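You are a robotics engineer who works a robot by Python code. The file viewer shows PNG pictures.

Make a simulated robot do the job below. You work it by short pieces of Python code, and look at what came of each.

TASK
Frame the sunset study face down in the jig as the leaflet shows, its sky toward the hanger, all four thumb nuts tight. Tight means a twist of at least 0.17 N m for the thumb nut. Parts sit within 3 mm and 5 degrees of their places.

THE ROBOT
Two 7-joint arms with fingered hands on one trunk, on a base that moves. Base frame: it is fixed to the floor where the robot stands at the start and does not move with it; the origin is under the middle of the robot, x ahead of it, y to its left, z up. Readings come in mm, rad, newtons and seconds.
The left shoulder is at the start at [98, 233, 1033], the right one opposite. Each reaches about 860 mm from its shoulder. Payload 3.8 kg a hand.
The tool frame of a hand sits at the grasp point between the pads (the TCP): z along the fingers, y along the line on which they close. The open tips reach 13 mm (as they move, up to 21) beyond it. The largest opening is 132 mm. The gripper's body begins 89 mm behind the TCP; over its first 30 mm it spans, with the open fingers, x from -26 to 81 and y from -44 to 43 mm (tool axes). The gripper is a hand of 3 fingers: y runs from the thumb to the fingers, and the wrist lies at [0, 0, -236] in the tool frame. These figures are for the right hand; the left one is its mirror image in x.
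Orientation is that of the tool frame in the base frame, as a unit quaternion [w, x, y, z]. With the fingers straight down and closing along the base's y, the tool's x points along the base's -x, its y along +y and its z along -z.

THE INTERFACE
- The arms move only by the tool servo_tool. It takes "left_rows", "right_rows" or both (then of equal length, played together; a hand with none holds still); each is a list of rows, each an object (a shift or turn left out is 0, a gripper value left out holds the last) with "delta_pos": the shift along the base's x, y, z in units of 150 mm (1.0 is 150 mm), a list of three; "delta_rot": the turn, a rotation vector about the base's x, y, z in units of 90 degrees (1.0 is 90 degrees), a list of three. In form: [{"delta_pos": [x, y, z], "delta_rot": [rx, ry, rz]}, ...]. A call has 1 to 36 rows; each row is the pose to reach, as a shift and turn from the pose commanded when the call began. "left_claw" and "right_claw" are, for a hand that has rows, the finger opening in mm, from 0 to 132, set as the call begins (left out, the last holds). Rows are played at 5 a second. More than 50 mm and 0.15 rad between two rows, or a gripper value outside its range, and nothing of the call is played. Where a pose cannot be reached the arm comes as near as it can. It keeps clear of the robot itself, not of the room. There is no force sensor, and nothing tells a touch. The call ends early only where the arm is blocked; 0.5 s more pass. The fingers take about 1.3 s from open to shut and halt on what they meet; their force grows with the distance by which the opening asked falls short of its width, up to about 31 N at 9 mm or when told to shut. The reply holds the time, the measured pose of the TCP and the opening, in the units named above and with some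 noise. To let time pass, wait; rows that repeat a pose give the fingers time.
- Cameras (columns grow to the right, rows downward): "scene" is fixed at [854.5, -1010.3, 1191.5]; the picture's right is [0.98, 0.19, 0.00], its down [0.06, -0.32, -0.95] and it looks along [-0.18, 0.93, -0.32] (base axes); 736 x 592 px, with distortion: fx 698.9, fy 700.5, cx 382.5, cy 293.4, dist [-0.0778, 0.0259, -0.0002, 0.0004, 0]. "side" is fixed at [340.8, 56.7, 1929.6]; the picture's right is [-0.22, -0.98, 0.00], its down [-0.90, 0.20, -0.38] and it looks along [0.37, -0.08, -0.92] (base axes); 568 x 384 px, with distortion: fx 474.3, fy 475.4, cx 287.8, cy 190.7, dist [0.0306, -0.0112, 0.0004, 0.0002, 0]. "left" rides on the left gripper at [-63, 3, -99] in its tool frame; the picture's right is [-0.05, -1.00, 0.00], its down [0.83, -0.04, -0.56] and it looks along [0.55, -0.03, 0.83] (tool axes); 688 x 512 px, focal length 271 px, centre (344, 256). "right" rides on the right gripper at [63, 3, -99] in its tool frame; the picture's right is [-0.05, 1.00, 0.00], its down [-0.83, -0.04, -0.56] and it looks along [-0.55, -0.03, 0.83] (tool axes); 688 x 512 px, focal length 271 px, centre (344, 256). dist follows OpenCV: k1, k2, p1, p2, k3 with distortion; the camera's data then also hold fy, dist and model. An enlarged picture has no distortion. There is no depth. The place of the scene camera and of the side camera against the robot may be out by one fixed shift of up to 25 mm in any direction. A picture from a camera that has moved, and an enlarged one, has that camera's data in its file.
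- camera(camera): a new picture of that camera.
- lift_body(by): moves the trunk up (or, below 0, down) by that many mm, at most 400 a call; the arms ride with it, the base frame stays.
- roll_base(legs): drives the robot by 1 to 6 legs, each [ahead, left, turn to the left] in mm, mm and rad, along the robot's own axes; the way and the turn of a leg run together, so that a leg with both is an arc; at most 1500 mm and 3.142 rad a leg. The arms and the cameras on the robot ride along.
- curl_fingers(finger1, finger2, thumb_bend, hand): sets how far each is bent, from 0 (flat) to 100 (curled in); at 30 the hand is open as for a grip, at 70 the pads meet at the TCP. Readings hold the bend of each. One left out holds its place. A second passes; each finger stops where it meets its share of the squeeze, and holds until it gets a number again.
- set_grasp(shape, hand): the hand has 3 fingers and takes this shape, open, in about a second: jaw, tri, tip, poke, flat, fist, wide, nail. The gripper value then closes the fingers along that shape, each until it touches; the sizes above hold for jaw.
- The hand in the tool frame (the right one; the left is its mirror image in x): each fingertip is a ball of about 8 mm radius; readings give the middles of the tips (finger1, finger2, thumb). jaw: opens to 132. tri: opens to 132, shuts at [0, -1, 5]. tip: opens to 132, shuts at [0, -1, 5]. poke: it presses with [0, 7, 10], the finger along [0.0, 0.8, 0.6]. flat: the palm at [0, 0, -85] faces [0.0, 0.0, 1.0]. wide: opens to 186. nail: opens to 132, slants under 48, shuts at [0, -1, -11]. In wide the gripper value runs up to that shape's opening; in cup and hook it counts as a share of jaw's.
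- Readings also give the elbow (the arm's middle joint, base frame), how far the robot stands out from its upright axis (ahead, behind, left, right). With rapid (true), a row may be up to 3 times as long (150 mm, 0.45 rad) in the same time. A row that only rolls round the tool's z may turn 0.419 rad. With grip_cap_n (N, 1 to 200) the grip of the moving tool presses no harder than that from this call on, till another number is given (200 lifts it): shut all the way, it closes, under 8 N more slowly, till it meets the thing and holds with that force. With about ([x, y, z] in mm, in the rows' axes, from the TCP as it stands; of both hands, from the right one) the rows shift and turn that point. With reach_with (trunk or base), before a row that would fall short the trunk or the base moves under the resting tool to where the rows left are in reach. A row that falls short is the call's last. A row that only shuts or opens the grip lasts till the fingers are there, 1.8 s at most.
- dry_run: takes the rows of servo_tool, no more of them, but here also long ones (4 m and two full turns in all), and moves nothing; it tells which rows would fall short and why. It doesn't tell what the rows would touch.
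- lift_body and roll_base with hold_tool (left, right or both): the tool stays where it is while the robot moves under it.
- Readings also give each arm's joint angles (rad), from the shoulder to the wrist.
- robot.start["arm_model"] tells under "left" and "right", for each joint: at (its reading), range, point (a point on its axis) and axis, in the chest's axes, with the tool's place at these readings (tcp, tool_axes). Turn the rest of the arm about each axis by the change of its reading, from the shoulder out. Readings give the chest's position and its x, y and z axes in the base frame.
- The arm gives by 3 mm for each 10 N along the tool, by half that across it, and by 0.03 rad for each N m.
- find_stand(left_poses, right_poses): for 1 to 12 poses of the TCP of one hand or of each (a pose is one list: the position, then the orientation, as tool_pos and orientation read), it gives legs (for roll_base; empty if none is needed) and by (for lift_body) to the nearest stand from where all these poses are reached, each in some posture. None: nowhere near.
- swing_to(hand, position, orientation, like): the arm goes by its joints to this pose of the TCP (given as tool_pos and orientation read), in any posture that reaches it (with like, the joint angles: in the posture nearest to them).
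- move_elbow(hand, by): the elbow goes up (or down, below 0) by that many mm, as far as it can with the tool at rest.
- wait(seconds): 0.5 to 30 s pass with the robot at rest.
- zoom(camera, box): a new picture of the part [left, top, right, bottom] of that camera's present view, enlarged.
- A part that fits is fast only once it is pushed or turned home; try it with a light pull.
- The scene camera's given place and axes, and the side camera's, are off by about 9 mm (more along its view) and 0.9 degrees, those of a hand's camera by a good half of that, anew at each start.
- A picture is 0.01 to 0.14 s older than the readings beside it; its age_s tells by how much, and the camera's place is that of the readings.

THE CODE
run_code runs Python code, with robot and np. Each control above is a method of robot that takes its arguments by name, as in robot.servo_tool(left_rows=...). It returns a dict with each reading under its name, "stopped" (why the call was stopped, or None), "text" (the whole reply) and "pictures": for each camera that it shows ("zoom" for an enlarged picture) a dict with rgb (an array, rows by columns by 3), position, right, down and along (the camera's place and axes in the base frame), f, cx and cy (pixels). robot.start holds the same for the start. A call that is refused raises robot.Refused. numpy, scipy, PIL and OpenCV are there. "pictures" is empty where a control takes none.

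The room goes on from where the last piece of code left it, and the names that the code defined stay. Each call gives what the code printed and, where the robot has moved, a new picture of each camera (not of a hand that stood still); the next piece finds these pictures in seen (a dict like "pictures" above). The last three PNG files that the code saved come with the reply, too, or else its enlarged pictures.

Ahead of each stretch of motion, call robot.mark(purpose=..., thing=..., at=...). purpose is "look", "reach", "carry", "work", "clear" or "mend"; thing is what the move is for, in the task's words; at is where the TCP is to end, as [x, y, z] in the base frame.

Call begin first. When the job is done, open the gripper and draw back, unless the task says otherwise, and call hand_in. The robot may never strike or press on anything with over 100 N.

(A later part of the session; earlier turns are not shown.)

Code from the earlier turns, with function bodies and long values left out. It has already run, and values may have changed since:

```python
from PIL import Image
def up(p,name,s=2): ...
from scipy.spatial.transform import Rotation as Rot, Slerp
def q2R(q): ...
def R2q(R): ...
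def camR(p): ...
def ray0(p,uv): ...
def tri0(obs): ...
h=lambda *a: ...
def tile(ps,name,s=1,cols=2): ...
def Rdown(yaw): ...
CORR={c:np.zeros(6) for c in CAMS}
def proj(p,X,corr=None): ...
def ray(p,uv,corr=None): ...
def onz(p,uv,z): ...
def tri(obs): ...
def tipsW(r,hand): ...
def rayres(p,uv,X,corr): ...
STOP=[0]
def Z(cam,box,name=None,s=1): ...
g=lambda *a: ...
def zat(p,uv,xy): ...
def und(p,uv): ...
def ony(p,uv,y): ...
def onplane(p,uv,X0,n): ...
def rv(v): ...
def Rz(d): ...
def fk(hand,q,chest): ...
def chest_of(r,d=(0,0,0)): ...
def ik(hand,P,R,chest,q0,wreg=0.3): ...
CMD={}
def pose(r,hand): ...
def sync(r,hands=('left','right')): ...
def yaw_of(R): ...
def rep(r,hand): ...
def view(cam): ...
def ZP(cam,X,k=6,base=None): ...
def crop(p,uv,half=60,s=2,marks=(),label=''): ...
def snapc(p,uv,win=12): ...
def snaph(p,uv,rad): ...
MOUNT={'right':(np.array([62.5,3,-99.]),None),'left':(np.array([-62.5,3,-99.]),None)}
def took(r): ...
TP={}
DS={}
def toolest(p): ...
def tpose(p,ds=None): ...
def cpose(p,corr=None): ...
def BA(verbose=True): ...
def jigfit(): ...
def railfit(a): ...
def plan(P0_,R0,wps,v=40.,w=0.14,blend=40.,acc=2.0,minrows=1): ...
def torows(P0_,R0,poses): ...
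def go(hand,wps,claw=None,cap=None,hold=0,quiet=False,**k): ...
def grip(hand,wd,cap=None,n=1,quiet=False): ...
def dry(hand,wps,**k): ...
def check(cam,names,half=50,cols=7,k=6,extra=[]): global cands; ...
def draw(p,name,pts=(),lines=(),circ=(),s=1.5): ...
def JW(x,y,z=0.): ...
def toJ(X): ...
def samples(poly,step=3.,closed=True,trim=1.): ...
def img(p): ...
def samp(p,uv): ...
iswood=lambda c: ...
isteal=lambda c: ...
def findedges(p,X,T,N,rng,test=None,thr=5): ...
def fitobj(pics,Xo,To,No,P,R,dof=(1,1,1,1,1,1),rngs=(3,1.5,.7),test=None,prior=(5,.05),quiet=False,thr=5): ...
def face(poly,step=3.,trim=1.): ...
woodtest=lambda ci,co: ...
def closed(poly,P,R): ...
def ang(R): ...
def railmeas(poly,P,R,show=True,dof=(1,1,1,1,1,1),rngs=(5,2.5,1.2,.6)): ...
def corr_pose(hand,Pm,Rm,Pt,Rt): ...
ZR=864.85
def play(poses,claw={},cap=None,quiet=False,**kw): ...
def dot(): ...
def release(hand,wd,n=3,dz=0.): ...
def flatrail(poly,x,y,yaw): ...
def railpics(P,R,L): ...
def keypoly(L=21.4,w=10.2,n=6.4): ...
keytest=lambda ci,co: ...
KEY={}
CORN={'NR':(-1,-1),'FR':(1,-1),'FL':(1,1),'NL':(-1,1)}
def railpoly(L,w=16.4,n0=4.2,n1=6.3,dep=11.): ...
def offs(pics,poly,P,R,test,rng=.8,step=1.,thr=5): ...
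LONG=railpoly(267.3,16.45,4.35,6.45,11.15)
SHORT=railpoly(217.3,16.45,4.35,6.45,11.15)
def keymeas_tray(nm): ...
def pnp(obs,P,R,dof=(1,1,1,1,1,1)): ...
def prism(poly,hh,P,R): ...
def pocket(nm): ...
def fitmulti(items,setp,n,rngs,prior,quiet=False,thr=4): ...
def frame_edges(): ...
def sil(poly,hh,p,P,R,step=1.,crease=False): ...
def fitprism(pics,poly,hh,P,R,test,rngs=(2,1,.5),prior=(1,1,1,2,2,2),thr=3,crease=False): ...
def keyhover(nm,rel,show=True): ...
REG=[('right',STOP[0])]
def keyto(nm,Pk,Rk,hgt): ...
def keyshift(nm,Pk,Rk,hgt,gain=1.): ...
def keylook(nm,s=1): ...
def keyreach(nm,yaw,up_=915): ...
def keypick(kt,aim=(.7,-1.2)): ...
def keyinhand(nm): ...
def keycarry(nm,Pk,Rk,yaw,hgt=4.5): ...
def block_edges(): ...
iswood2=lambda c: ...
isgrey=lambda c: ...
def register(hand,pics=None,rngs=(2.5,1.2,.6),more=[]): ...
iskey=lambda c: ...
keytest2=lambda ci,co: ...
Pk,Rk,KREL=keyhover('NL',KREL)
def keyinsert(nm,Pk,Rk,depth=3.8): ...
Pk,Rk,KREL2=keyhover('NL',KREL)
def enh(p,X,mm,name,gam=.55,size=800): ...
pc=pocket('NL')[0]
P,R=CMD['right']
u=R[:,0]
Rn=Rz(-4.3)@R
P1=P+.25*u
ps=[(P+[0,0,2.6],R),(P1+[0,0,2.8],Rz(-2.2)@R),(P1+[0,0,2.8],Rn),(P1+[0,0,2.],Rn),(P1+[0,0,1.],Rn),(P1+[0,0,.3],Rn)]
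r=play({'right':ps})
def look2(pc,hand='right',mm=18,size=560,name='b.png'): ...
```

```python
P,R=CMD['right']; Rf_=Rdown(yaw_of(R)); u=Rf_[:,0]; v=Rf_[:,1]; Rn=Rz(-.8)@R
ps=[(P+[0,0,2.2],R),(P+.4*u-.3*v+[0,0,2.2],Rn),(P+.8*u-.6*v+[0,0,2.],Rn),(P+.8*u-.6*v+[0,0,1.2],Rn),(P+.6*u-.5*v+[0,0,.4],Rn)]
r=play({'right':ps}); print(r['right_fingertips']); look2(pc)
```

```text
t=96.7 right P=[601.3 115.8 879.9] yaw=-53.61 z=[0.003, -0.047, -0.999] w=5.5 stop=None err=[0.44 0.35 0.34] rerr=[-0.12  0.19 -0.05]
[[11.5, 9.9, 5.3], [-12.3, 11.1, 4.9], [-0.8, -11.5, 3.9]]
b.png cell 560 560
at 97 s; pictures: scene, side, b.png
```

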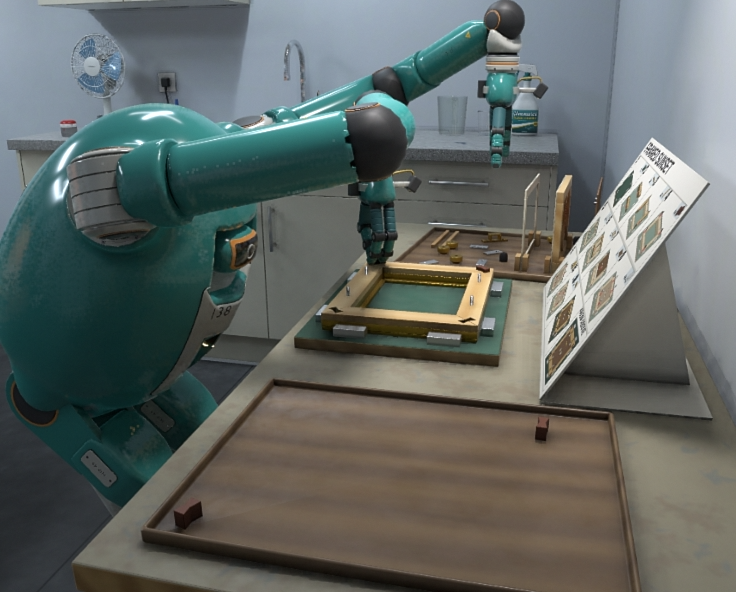

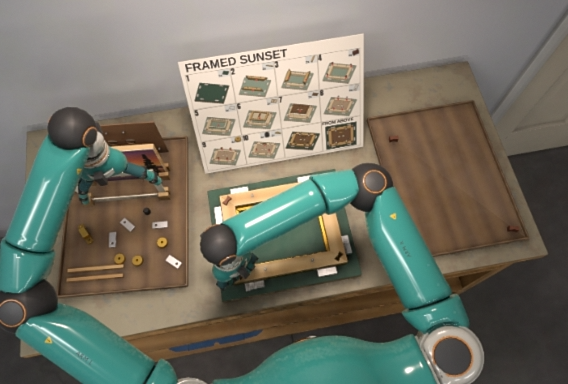

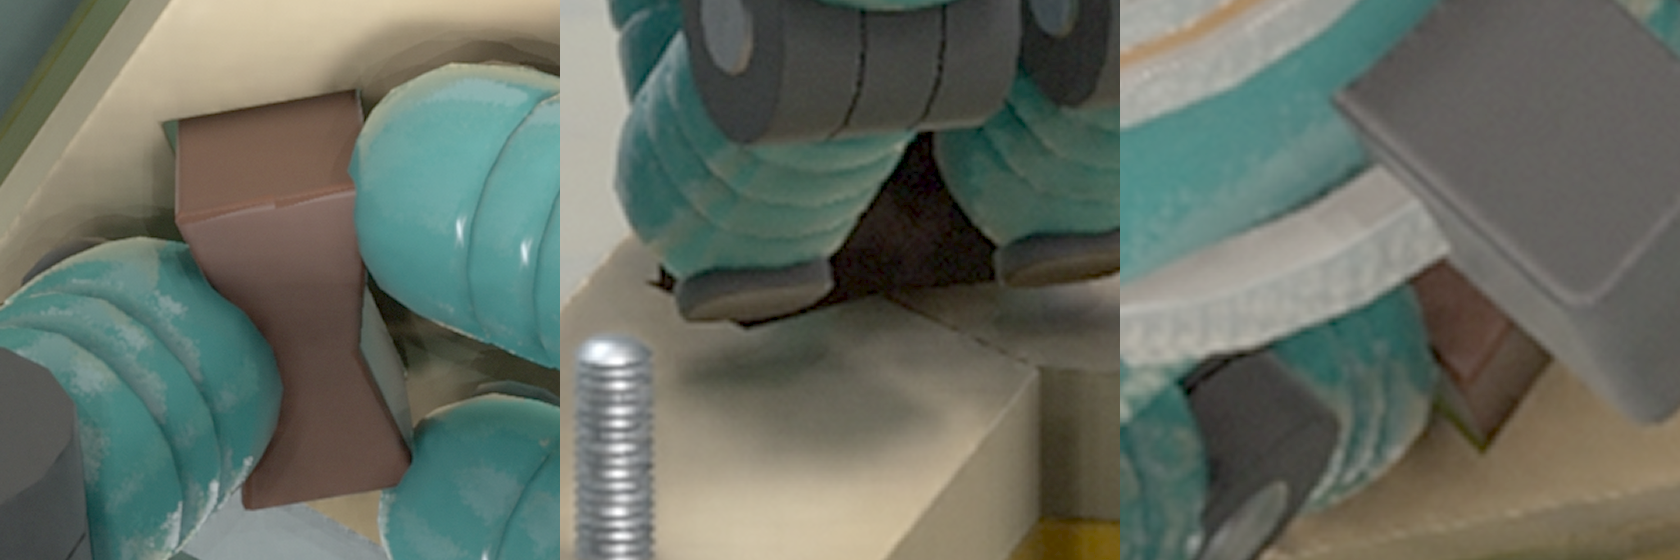

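```python
def keyfinish(nm,dz):
    P,R=CMD['right']; r=play({'right':[(P+[0,0,-dz/2],R),(P+[0,0,-dz],R)]})
    robot.mark(purpose='clear',thing='butterfly key',at=[float(a) for a in P])
    r=release('right',16); keylook(nm)
keyfinish('NL',2.3)
```

```text
t=97.6 right P=[600.7 116.6 880. ] yaw=-53.62 z=[0.006, -0.042, -0.999] w=5.6 stop=None err=[-0.16  1.15  2.74] rerr=[ 0.17  0.04 -0.04]
open 15.8
a.png cell 440 440
at 99 s; pictures: scene, right, side, a.png
```

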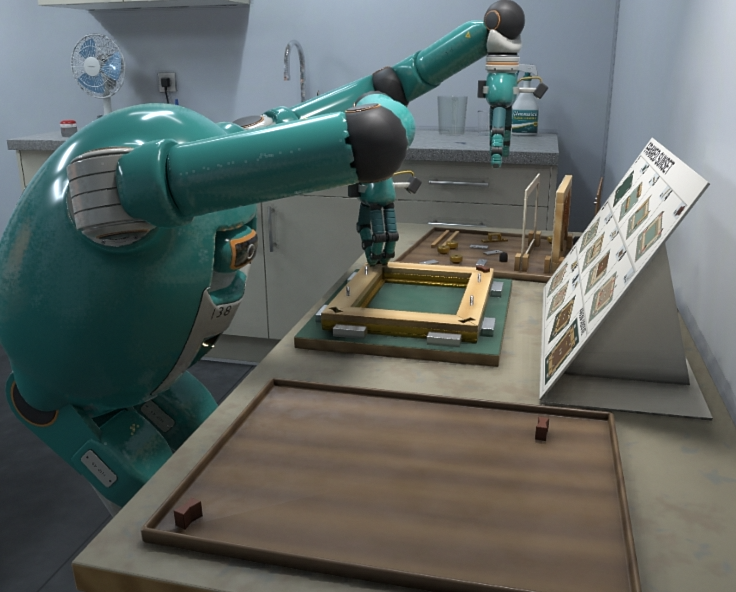

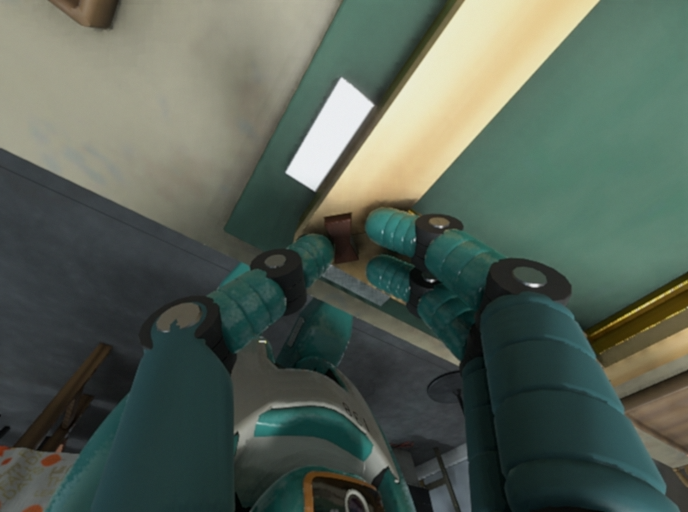

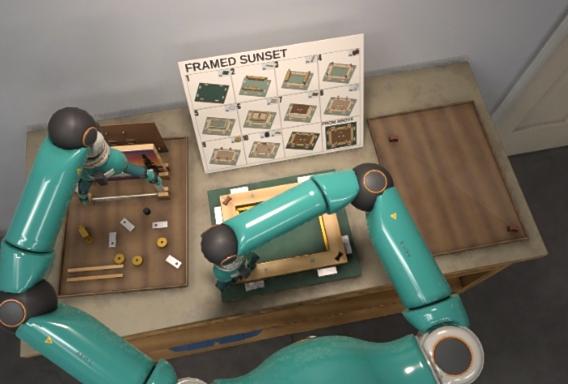

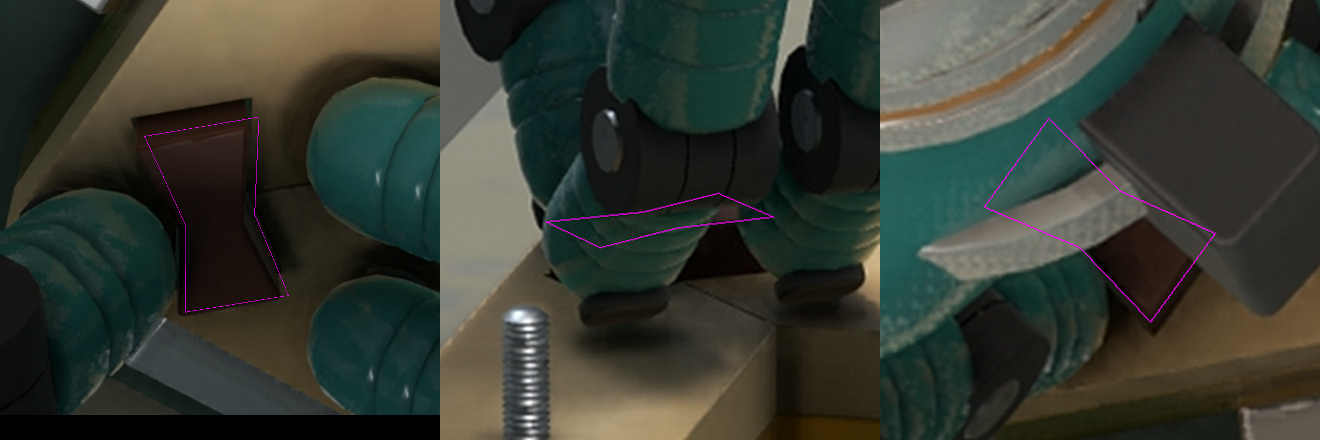

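```python
def remount(hand,keys,gain=1.):
    ds=np.array([np.concatenate([DS[k][:3]@TP[k][1],DS[k][3:]@TP[k][1]]) for k in keys]); print(ds[:,:3]); d=ds.mean(0)*gain; m,M=MOUNT[hand]; c=CORR[hand]
    o=m+M@c[:3]; o2=rv(d[3:])@o+d[:3]; R2=rv(d[3:])@M@rv(c[3:]); CORR[hand]=np.concatenate([(o2-m)@M,Rot.from_matrix(M.T@R2).as_rotvec()])
    for k in list(DS):
        if k[0]==hand: DS[k]=DS[k]-np.concatenate([TP[k][1]@d[:3],TP[k][1]@d[3:]])
    print('mount',o2)
remount('right',REG)
def keyreach(nm,yaw,up_=915):
    P,R=CMD['right']; c,a=KEY[nm]; y=a+90+180*round((yaw-a-90)/180); RK=Rdown(y); u=RK[:,1]; t=c+1.0*u
    wps=[([P[0],P[1],up_],None,25),([t[0],t[1],up_-10],RK),([t[0],t[1],865],RK,22),([t[0],t[1],845.8],RK,10)]
    dry('right',wps,blend=25)
    robot.mark(purpose='reach',thing='butterfly key',at=[float(t[0]),float(t[1]),845])
    r=go('right',wps,blend=25); print(r['right_fingertips'])
    return keymeas_tray(nm)
kt=keyreach('K3',-16)
RN=flatrail(LONG,-92.9,-.3,180); RF=flatrail(LONG,92,.3,0); RR_=flatrail(SHORT,-.9,-117.9,-90); RL=flatrail(SHORT,-.9,117.7,90)
for nm in CORN: print(nm,pocket(nm))
```

```text
[[ 1.35  0.65  0.26]
 [ 0.97  0.55 -0.34]
 [ 0.26  1.32 -0.36]
 [ 0.73 -0.05 -1.2 ]
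 [ 1.32  0.1   0.21]]
mount [ 63.37   1.44 -94.7 ]
24 every row is in reach
right fingertips at the last pose, as now bent (base frame): [[598.0, -546.0, 840.0], [592.0, -569.0, 840.0], [565.0, -548.0, 841.0]]
t=104.6 right P=[ 580.3 -551.7  846.4] yaw=-16.26 z=[-0.0, -0.003, -1.0] w=17.1 stop=None err=[-0.39  1.21  0.6 ] rerr=[-0.16  0.02  0.02]
[[11.7, 16.3, 5.0], [-12.2, 16.0, 5.6], [0.1, -18.3, 4.5]]
fit right:65/0.15
key [ 580.   -551.82  841.8 ] -107.68096462366037 in tool [ 0.04 -0.93  4.3 ] rel yaw -1.4225813191998924
fit scene:264/0.04 side:165/0.09 side:158/0.09
rail in jig [-92.76  -0.23 864.85] yaw-JY, tilts [179.96   0.     0.  ]
fit scene:286/0.08 side:154/0.08 side:149/0.04
rail in jig [ 92.06   0.09 864.85] yaw-JY, tilts [-0.15  0.    0.  ]
fit scene:138/0.06 scene:141/0.04 side:107/0.03 side:119/0.03
rail in jig [  -0.82 -117.99  864.85] yaw-JY, tilts [-89.91   0.     0.  ]
fit scene:132/0.05 scene:130/0.04 side:134/0.03 side:131/0.04
rail in jig [ -0.33 117.57 864.85] yaw-JY, tilts [90.02  0.    0.  ]
NR (array([ 595.6 , -117.39,  864.85]), np.float64(133.44926487292543), array([0.21, 0.69, 0.  ]))
FR (array([ 780.03, -122.08,  864.85]), np.float64(43.44926487292544), array([0.39, 0.73, 0.  ]))
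FL (array([786.95, 112.74, 864.85]), np.float64(133.44926487292543), array([ 0.49, -0.32,  0.  ]))
NL (array([602.29, 117.55, 864.85]), np.float64(43.44926487292544), array([-0.16, -0.56,  0.  ]))
at 105 s; pictures: scene, right, side, a.png
```

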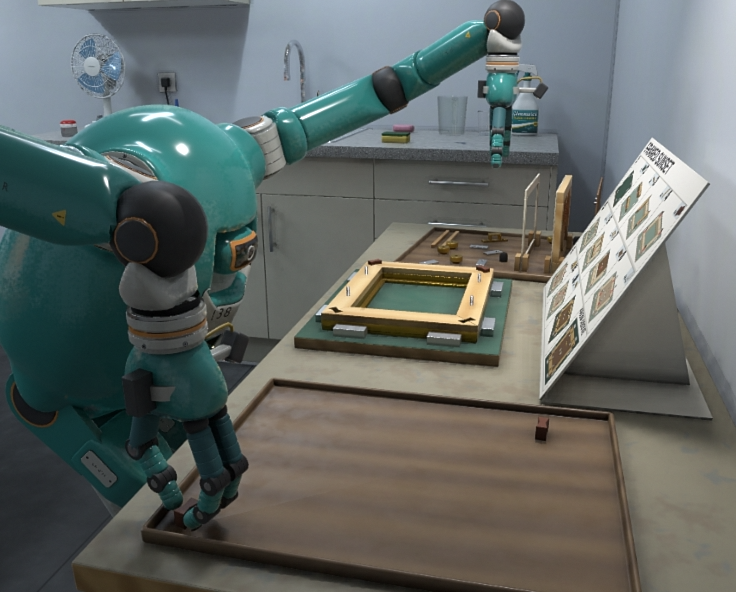

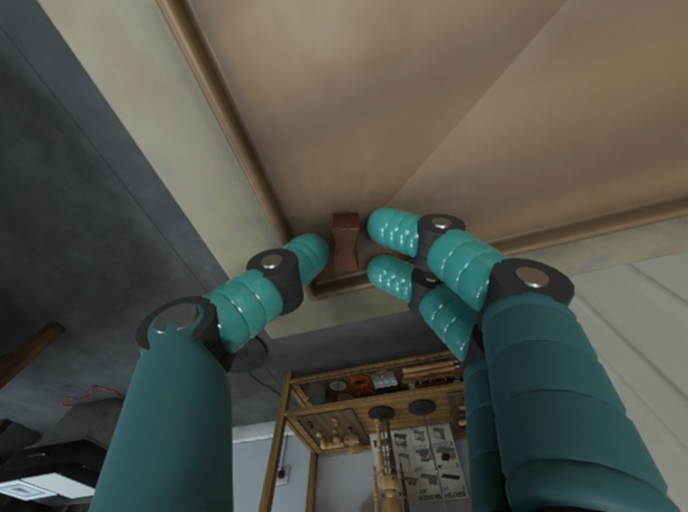

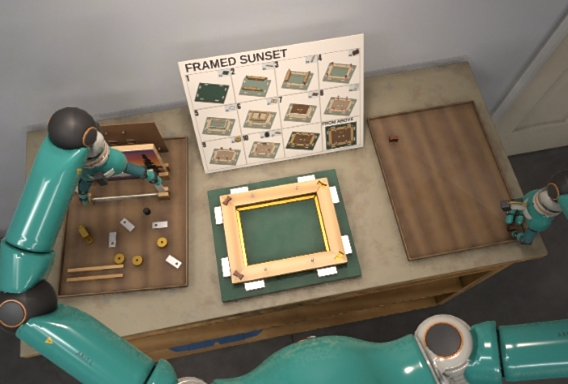

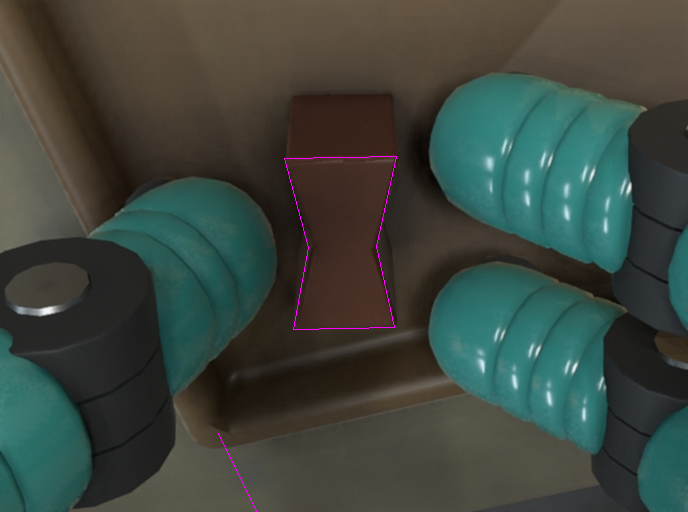

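```python
def keypick(kt,aim=(-.2,-1.,3.0)):
    P,R=CMD['right']; d=R@(np.array(kt)-aim)
    if np.linalg.norm(d)>.7: play({'right':[(P+d,R)]*2},quiet=True)
    return grip('right',0,cap=10)
r=keypick(kt); Pk,Rk,KREL=keyinhand('K3')
if 4<r['right_grip_width']<10:
    keycarry('FR',Pk,Rk,-46,hgt=3.5); Pk,Rk,KREL=keyhover('FR',KREL,show=True); REG.append(('right',STOP[0]))
```

```text
t=106.4 right P=[ 579.9 -552.1  844.4] yaw=-16.26 z=[-0.0, -0.003, -1.0] w=7.9 stop=None err=[-0.93  0.6  -0.1 ] rerr=[-0.16  0.02  0.02]
  tips [[12.5, 10.8, 5.3], [-11.4, 10.7, 4.1], [0.4, -11.5, 3.3]] [68.0, 68.0, 68.0]
fit right:65/0.05 x [-0.69 -1.39 -1.14 -0.4   4.99 -0.21]
rel [-0.67 -0.51  3.49] [-0.1   2.86  0.23]
19 every row is in reach
right fingertips at the last pose, as now bent (base frame): [[797.0, -122.0, 882.0], [780.0, -139.0, 882.0], [773.0, -115.0, 883.0]]
t=110.6 right P=[ 779.8 -122.6  886.6] yaw=-46.34 z=[0.049, -0.021, -0.999] w=7.3 stop=None err=[-1.06  0.05 -0.36] rerr=[ 0.02 -0.24  0.14]
[[12.7, 12.0, 4.4], [-11.4, 10.7, 4.1], [0.5, -11.1, 4.5]]
fit right:74/0.03 right:3/0.05 right:67/0.07 right:31/0.06 right:17/0.05 right:15/0.05 right:16/0.06 right:2/0.32 right:7/0.20 x [ 1.3   0.84  0.26  0.02 -0.02 -0.01]
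fit right:60/0.17 scene:45/0.08 x [ 1.04  0.97  2.11 -0.17 -2.26  1.46]
bottom vs pocket (long, across, up) [ 1.69 -1.01  5.15] yaw 0.9330249892795734 tilt [-1.56 -0.11]
a.png cell 540 540
at 111 s; pictures: scene, right, side, b.png, a.png
```

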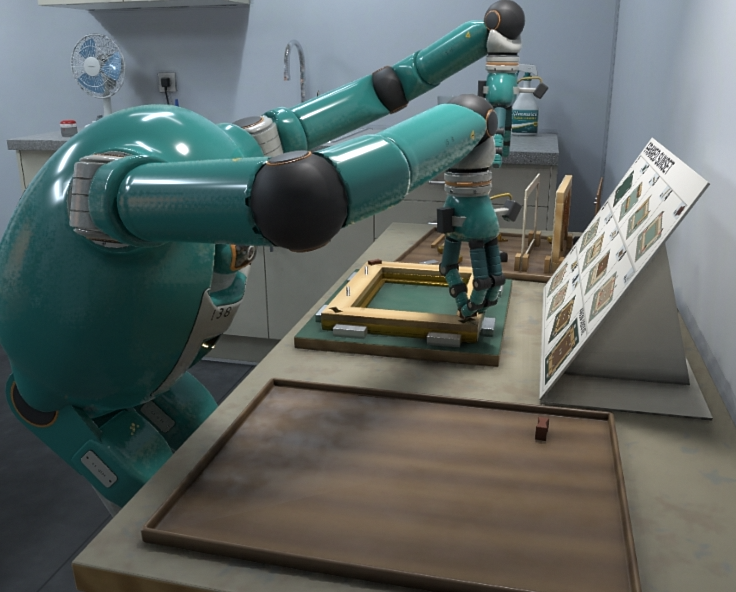

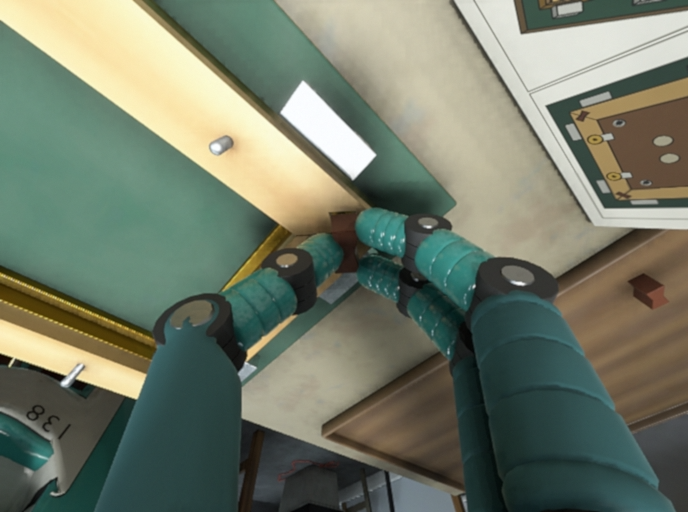

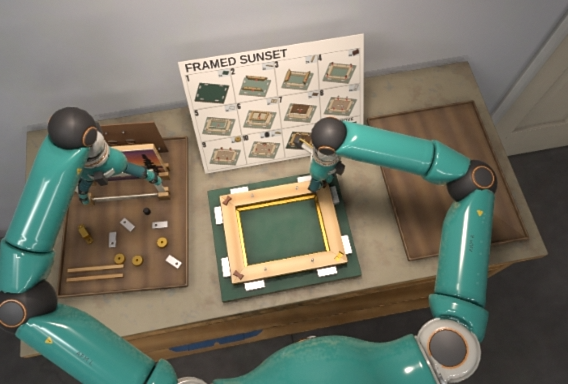

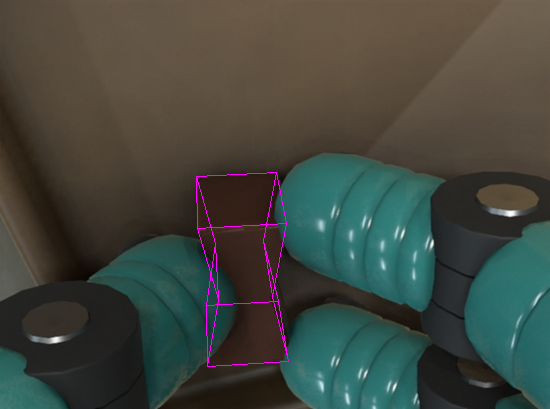

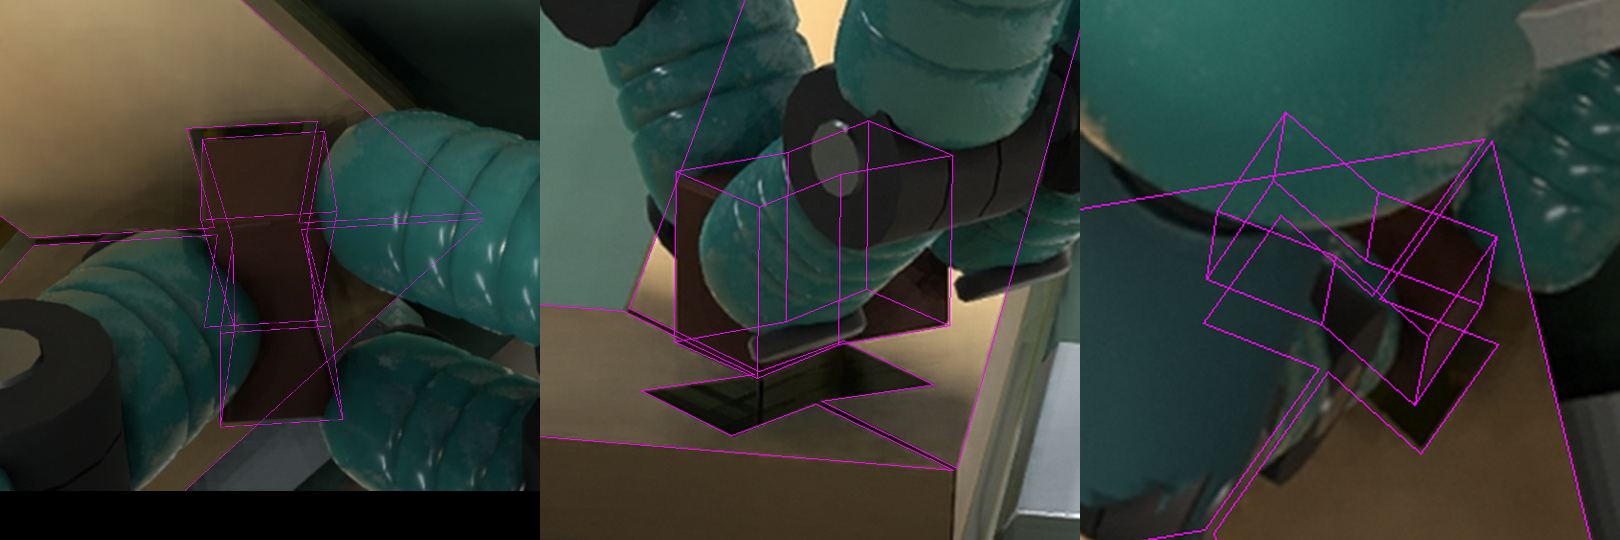

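```python
Pn,Rn=keyshift('FR',Pk,Rk,1.2,.9)
r=go('right',[(Pn,Rz(-.9)@Rn,3)],acc=1)
Pk,Rk,KREL=keyhover('FR',KREL,show=False); REG.append(('right',STOP[0])); pc=pocket('FR')[0]; look2(pc)
```

```text
t=111.3 right P=[ 779.  -123.5  884.4] yaw=-47.32 z=[0.048, -0.024, -0.999] w=7.3 stop=None err=[-0.13 -0.47  1.4 ] rerr=[-0.1  -0.19  0.06]
fit right:72/0.03 right:3/0.05 right:73/0.07 right:25/0.04 right:17/0.07 right:16/0.05 right:17/0.07 right:3/0.32 right:6/0.24 x [ 0.15  0.73 -0.32  0.22 -0.09 -0.01]
fit right:44/0.10 scene:33/0.06 x [-0.1   0.28 -0.39  2.33 -1.27 -2.75]
bottom vs pocket (long, across, up) [0.59 0.08 0.97] yaw -1.523263267961994 tilt [-2.39 -1.38]
b.png cell 560 560
at 111 s; pictures: scene, right, side, b.png
```

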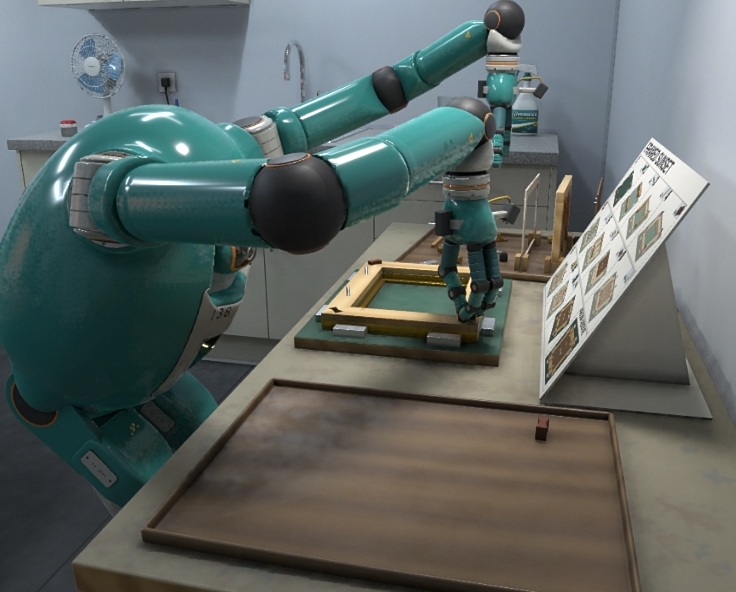

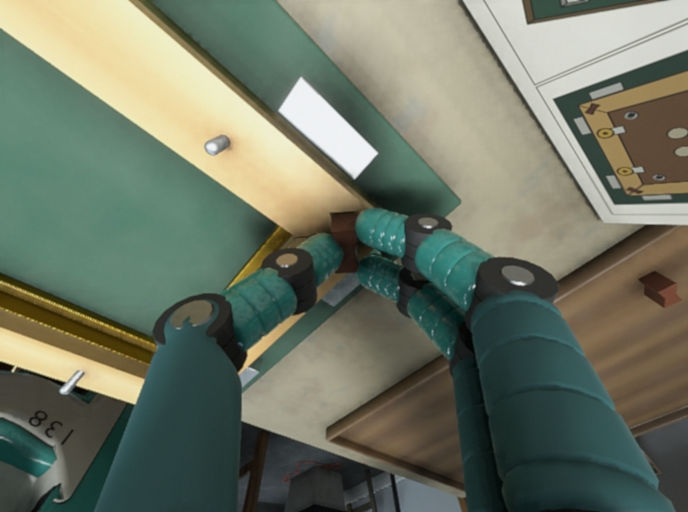

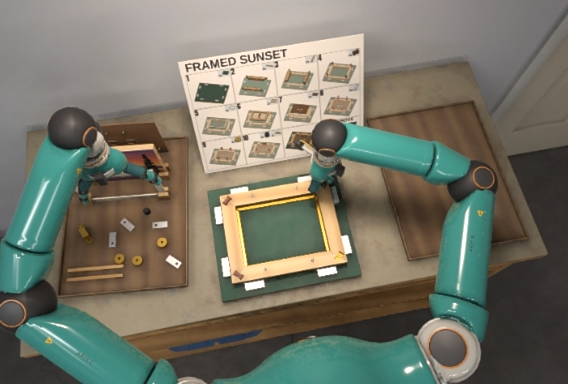

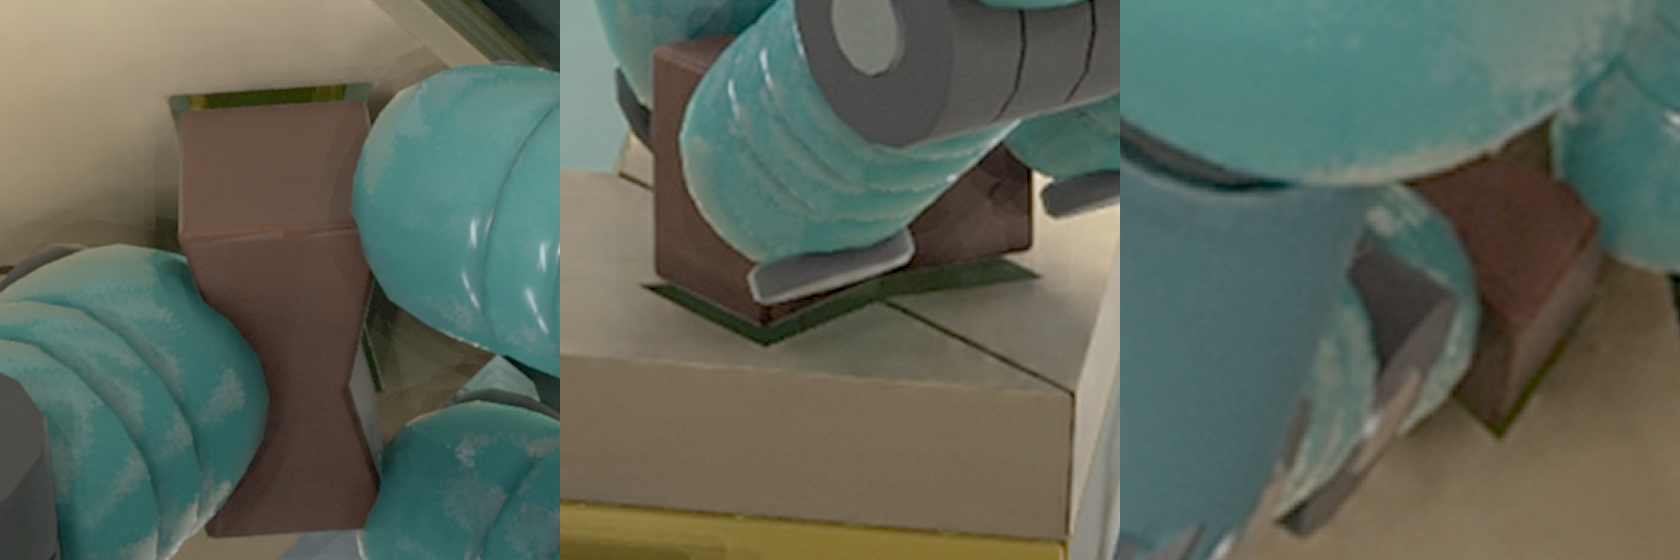

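```python
P,R=CMD['right']; u=Rdown(yaw_of(R))[:,0]; P=P-.25*u; R=Rz(.4)@R
r=play({'right':[(P-[0,0,d],R) for d in (.8,1.7,2.6,3.4)]}); look2(pc,size=400)
```

```text
t=112.4 right P=[ 779.1 -123.8  879.6] yaw=-47.21 z=[0.047, -0.022, -0.999] w=7.3 stop=None err=[ 0.16 -0.6  -0.  ] rerr=[ 0.   -0.14 -0.23]
b.png cell 400 400
at 112 s; pictures: scene, right, side, b.png
```

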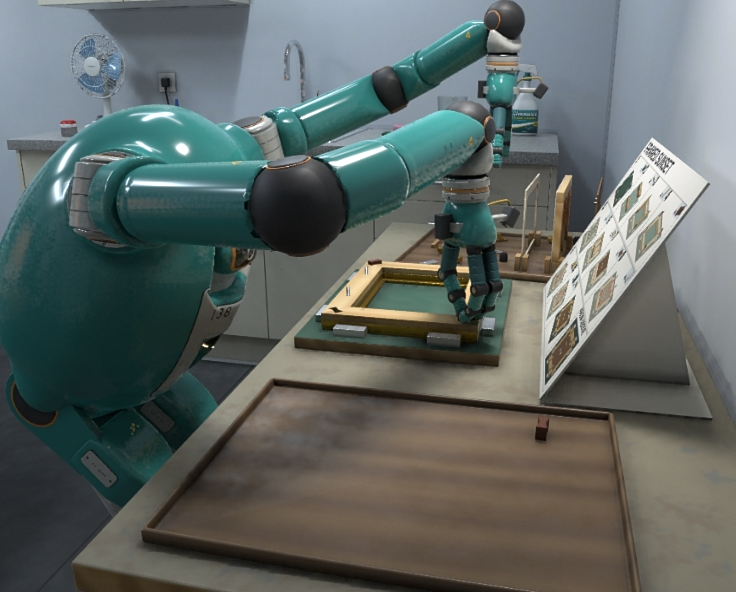

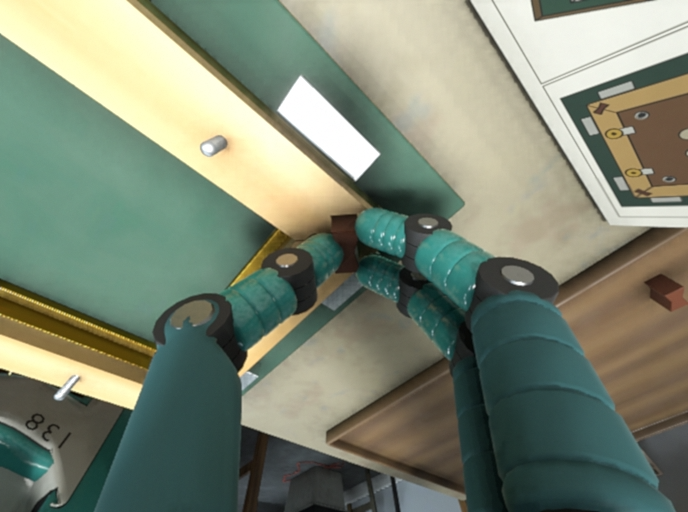

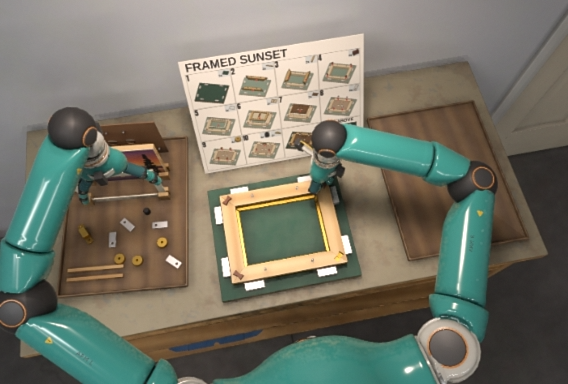

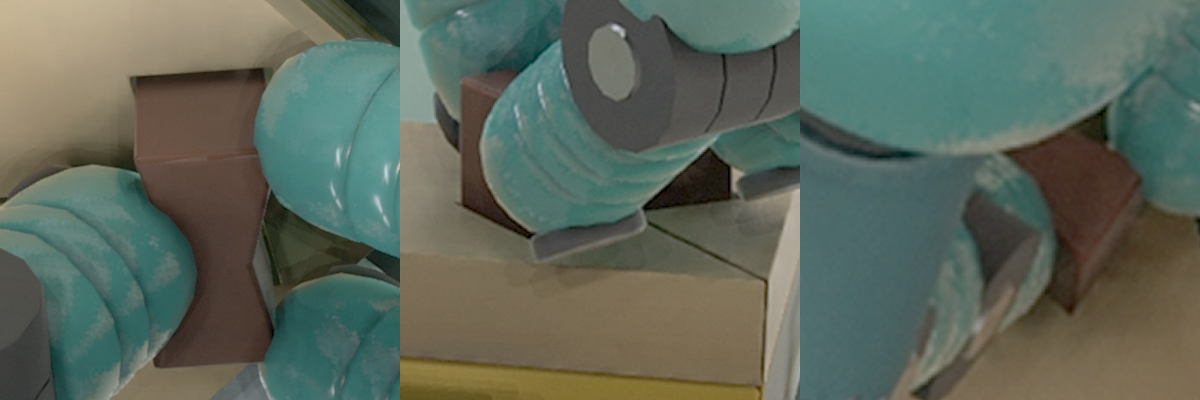

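```python
def keytop(nm):
    pc,a,_=pocket(nm); pics=[ZP('scene',pc,8),ZP('side',pc,8)]
    P,R=fitobj(pics,*face(keypoly(21.6,11,6.8),1.),pc+[0,0,6],Rz(a),rngs=(1.5,.8,.5),test=lambda ci,co:bool(iskey(ci)) and not isteal(co),thr=2.5,quiet=True); print(nm,'top',P-pc,ang(R)-[a,0,0])
robot.mark(purpose='clear',thing='butterfly key',at=[779,-123,915])
r=release('right',16); keytop('FR'); keylook('FR'); Image.open('a.png').resize((990,330)).save('c.png')
kt=keyreach('K4',-6)
```

```text
open 15.7
FR top [ 0.06 -1.05  5.5 ] [-2.43 -0.02  1.54]
a.png cell 440 440
13 every row is in reach
right fingertips at the last pose, as now bent (base frame): [[897.0, -334.0, 840.0], [895.0, -358.0, 840.0], [864.0, -343.0, 841.0]]
t=116.8 right P=[ 879.8 -343.3  844.3] yaw=-6.32 z=[-0.0, -0.003, -1.0] w=16.3 stop=None err=[-0.65  1.24 -1.5 ] rerr=[-0.16  0.01 -0.19]
[[12.1, 15.7, 4.9], [-11.5, 15.7, 5.4], [-0.1, -16.9, 4.0]]
fit right:65/0.07
key [ 879.77 -344.28  841.8 ] -96.36558037246706 in tool [-0.62 -0.72  2.79] rel yaw -0.025533177667497853
at 117 s; pictures: scene, right, side, c.png, a.png
```

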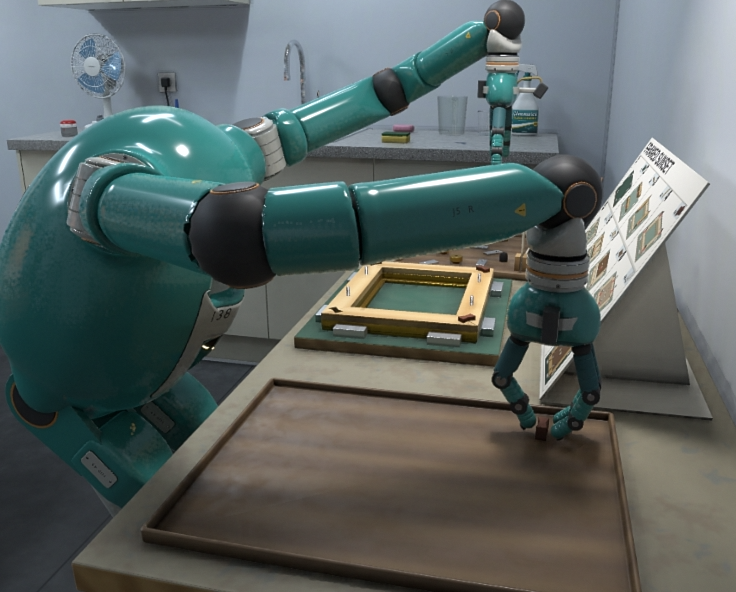

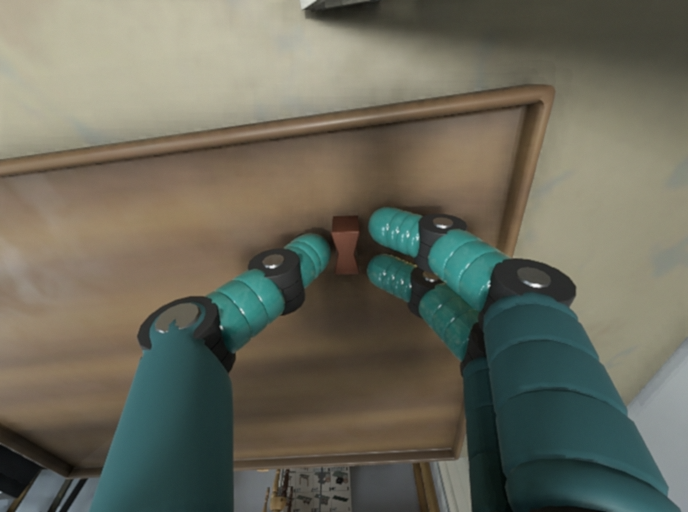

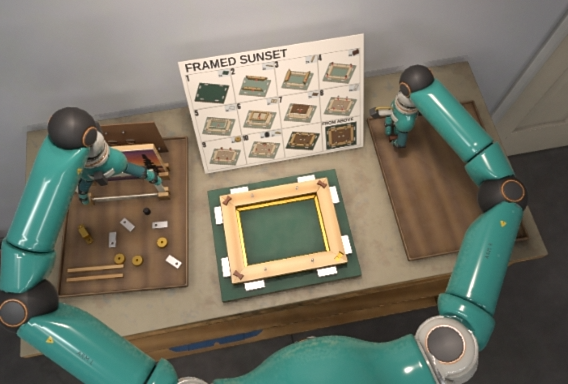

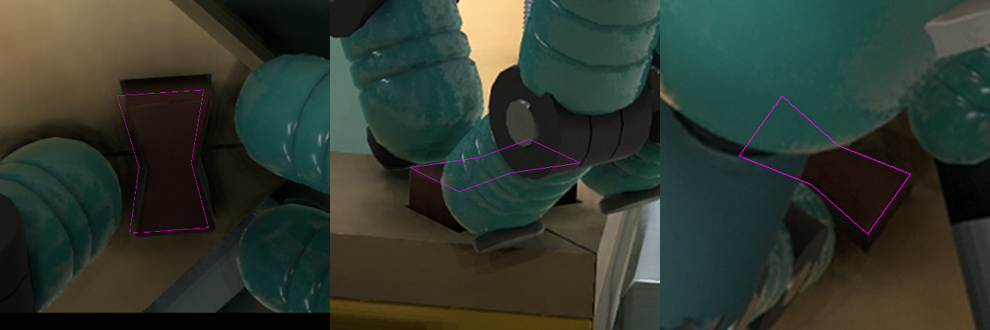

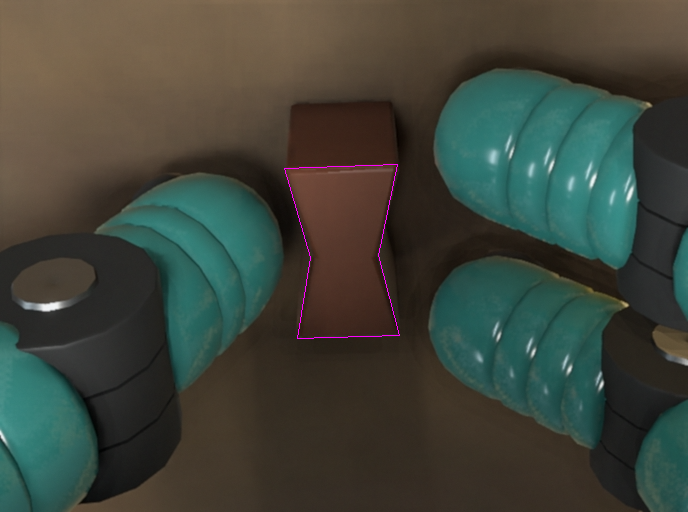

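```python
def frameupd():
    global RN,RF,RR_,RL
    RN=flatrail(LONG,*toJ(RN[0])[:2],180); RF=flatrail(LONG,*toJ(RF[0])[:2],0); RR_=flatrail(SHORT,*toJ(RR_[0])[:2],-90); RL=flatrail(SHORT,*toJ(RL[0])[:2],90)
frameupd(); print(pocket('NR'))
r=keypick(kt); Pk,Rk,KREL=keyinhand('K4')
Rk=Rz(ang(Rk)[0]); T=tpose(view('right')); KREL=(KREL[0],T[1].T@Rk)
if 4<r['right_grip_width']<10:
    keycarry('NR',Pk,Rk,44,hgt=3.); Pk,Rk,KREL=keyhover('NR',KREL,show=True); REG.append(('right',STOP[0]))
import os
```

```text
fit scene:254/0.04 side:164/0.09 side:159/0.10
rail in jig [-92.76  -0.24 864.85] yaw-JY, tilts [179.96   0.     0.  ]
fit scene:277/0.08 side:150/0.08 side:152/0.04
rail in jig [ 92.06   0.24 864.85] yaw-JY, tilts [-0.15  0.    0.  ]
fit scene:138/0.06 scene:132/0.04 side:107/0.03 side:116/0.03
rail in jig [  -0.86 -117.94  864.85] yaw-JY, tilts [-89.88   0.     0.  ]
fit scene:131/0.05 scene:130/0.04 side:132/0.03 side:131/0.04
rail in jig [ -0.31 117.55 864.85] yaw-JY, tilts [90.  0.  0.]
(array([ 595.58, -117.4 ,  864.85]), np.float64(133.44926487292543), array([0.24, 0.68, 0.  ]))
t=118.1 right P=[ 879.8 -343.3  844.4] yaw=-6.32 z=[-0.0, -0.003, -1.0] w=7.1 stop=None err=[-0.65  1.24 -1.4 ] rerr=[-0.16  0.01 -0.19]
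  tips [[11.7, 12.4, 5.6], [-11.3, 10.3, 5.3], [-0.4, -11.7, 3.4]] [68.0, 69.0, 68.0]
fit right:62/0.08 x [ -0.37  -2.34  -0.01  -4.38   4.49 -10.96]
rel [-1.29 -0.38  2.62] [-6.23  2.7   2.36]
16 every row is in reach
right fingertips at the last pose, as now bent (base frame): [[594.0, -100.0, 881.0], [611.0, -117.0, 881.0], [588.0, -125.0, 883.0]]
t=121.7 right P=[ 594.5 -114.4  888.1] yaw=49.87 z=[-0.001, -0.004, -1.0] w=6.6 stop=None err=[-0.99  2.43  1.52] rerr=[-0.22  0.08 -0.02]
[[11.1, 11.0, 5.4], [-11.3, 10.3, 5.3], [-0.4, -11.7, 3.4]]
fit right:15/0.08 right:63/0.07 right:63/0.07 right:34/0.04 right:14/0.09 right:18/0.08 right:6/0.19 right:35/0.06 right:8/0.12 x [-0.15 -1.07 -0.03  0.16  0.33  0.11]
fit right:57/0.07 scene:22/0.13 x [-0.18 -0.29  0.15 -9.91  0.04  0.26]
bottom vs pocket (long, across, up) [-0.23  0.84  4.21] yaw 0.4846731173035721 tilt [0.43 5.66]
a.png cell 540 540
at 122 s; pictures: scene, right, side, b.png, a.png
```

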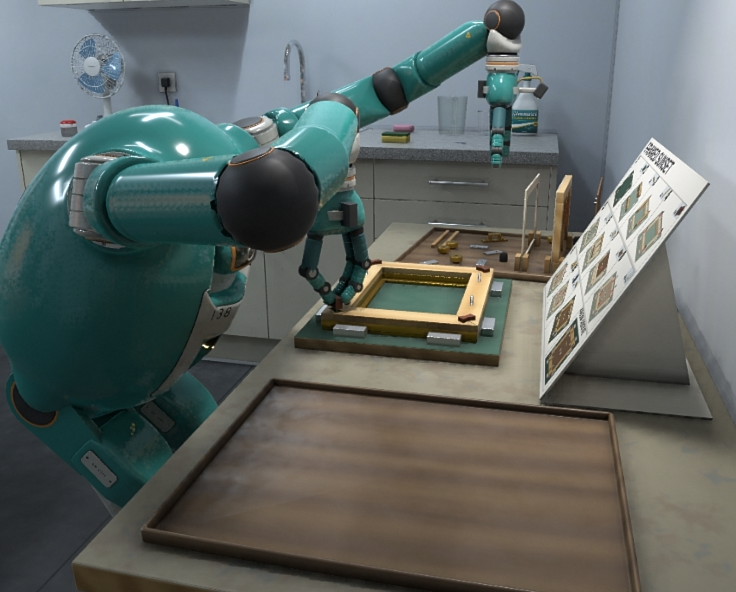

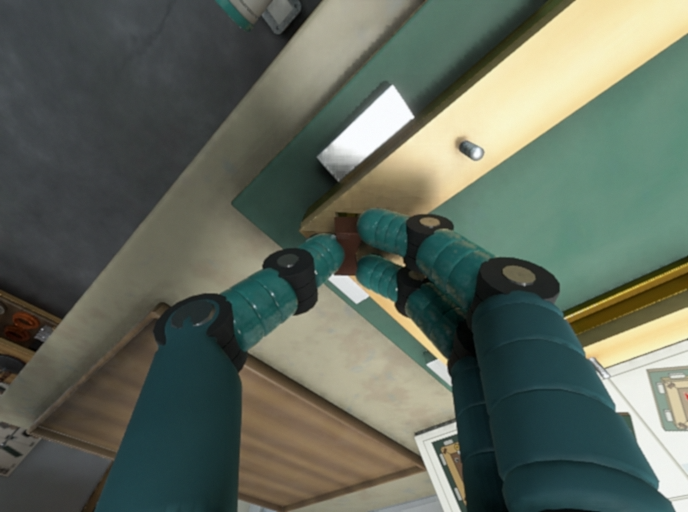

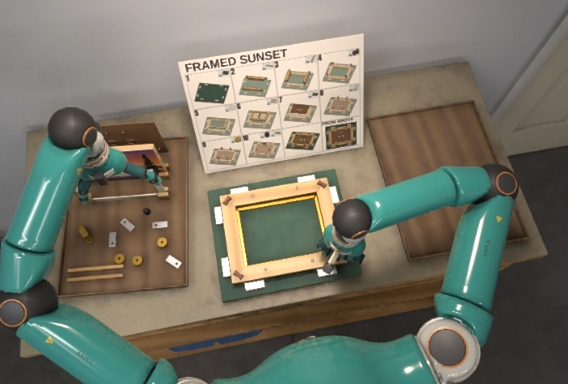

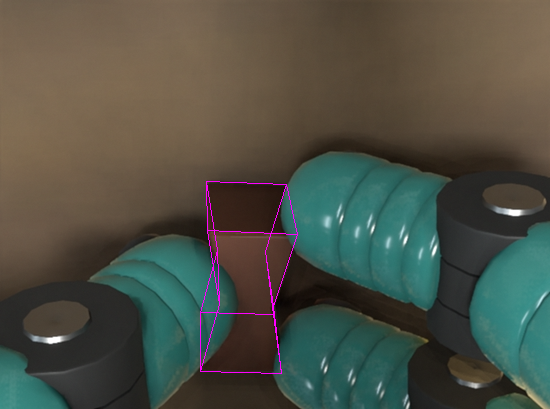

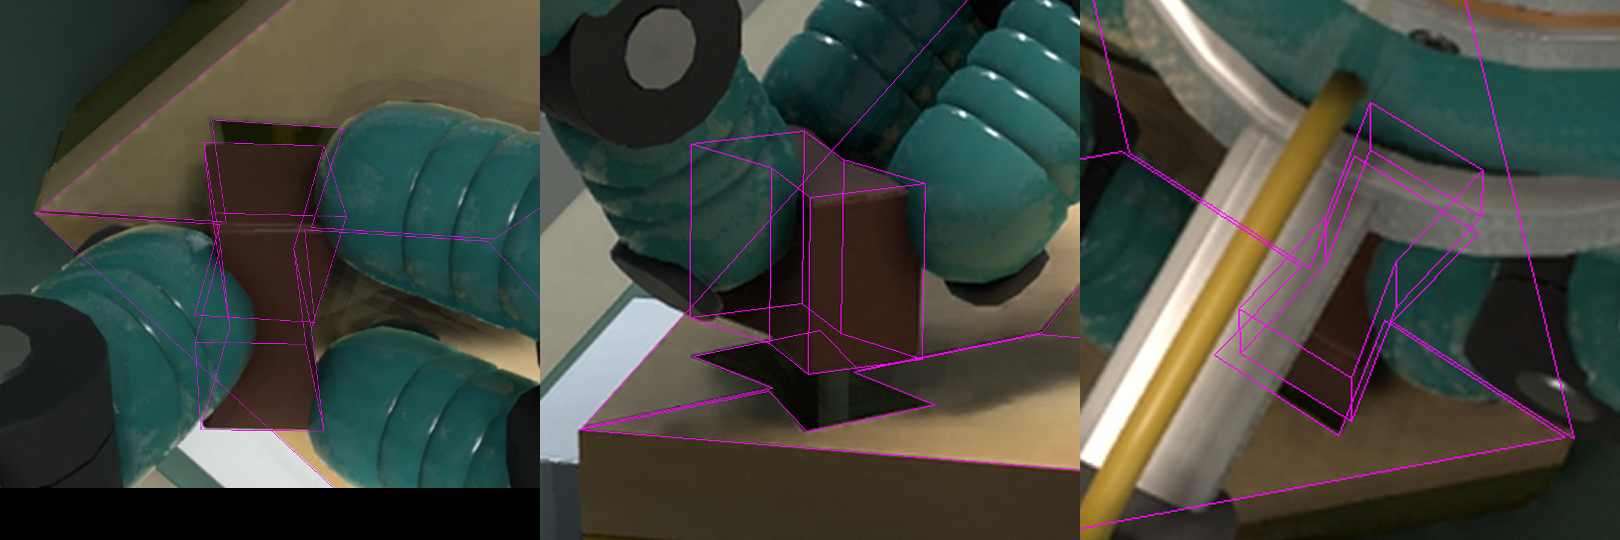

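```python
pc=pocket('NR')[0]
def enhp(cam,X,mm,size=700,k=6,gam=.55):
    p=ZP(cam,X,k); hf=mm*p['f']/np.linalg.norm(np.array(X)-cpose(p)[0]); c=proj(p,X); s=size/2/hf
    q=dict(p); q.pop('_f',None); q['rgb']=(255*(crop(p,c,hf,s)/255.)**gam).astype(np.uint8); q['f']=p['f']*s; q['cx']=(p['cx']-c[0]+hf)*s; q['cy']=(p['cy']-c[1]+hf)*s
    return q
qa=enhp('right',pc+[0,0,12],17); qb=enhp('scene',pc+[0,0,10],17,k=9); tile([qa,qb],'a.png')
```

```text
a.png cell 700 700
at 122 s; pictures: a.png
```

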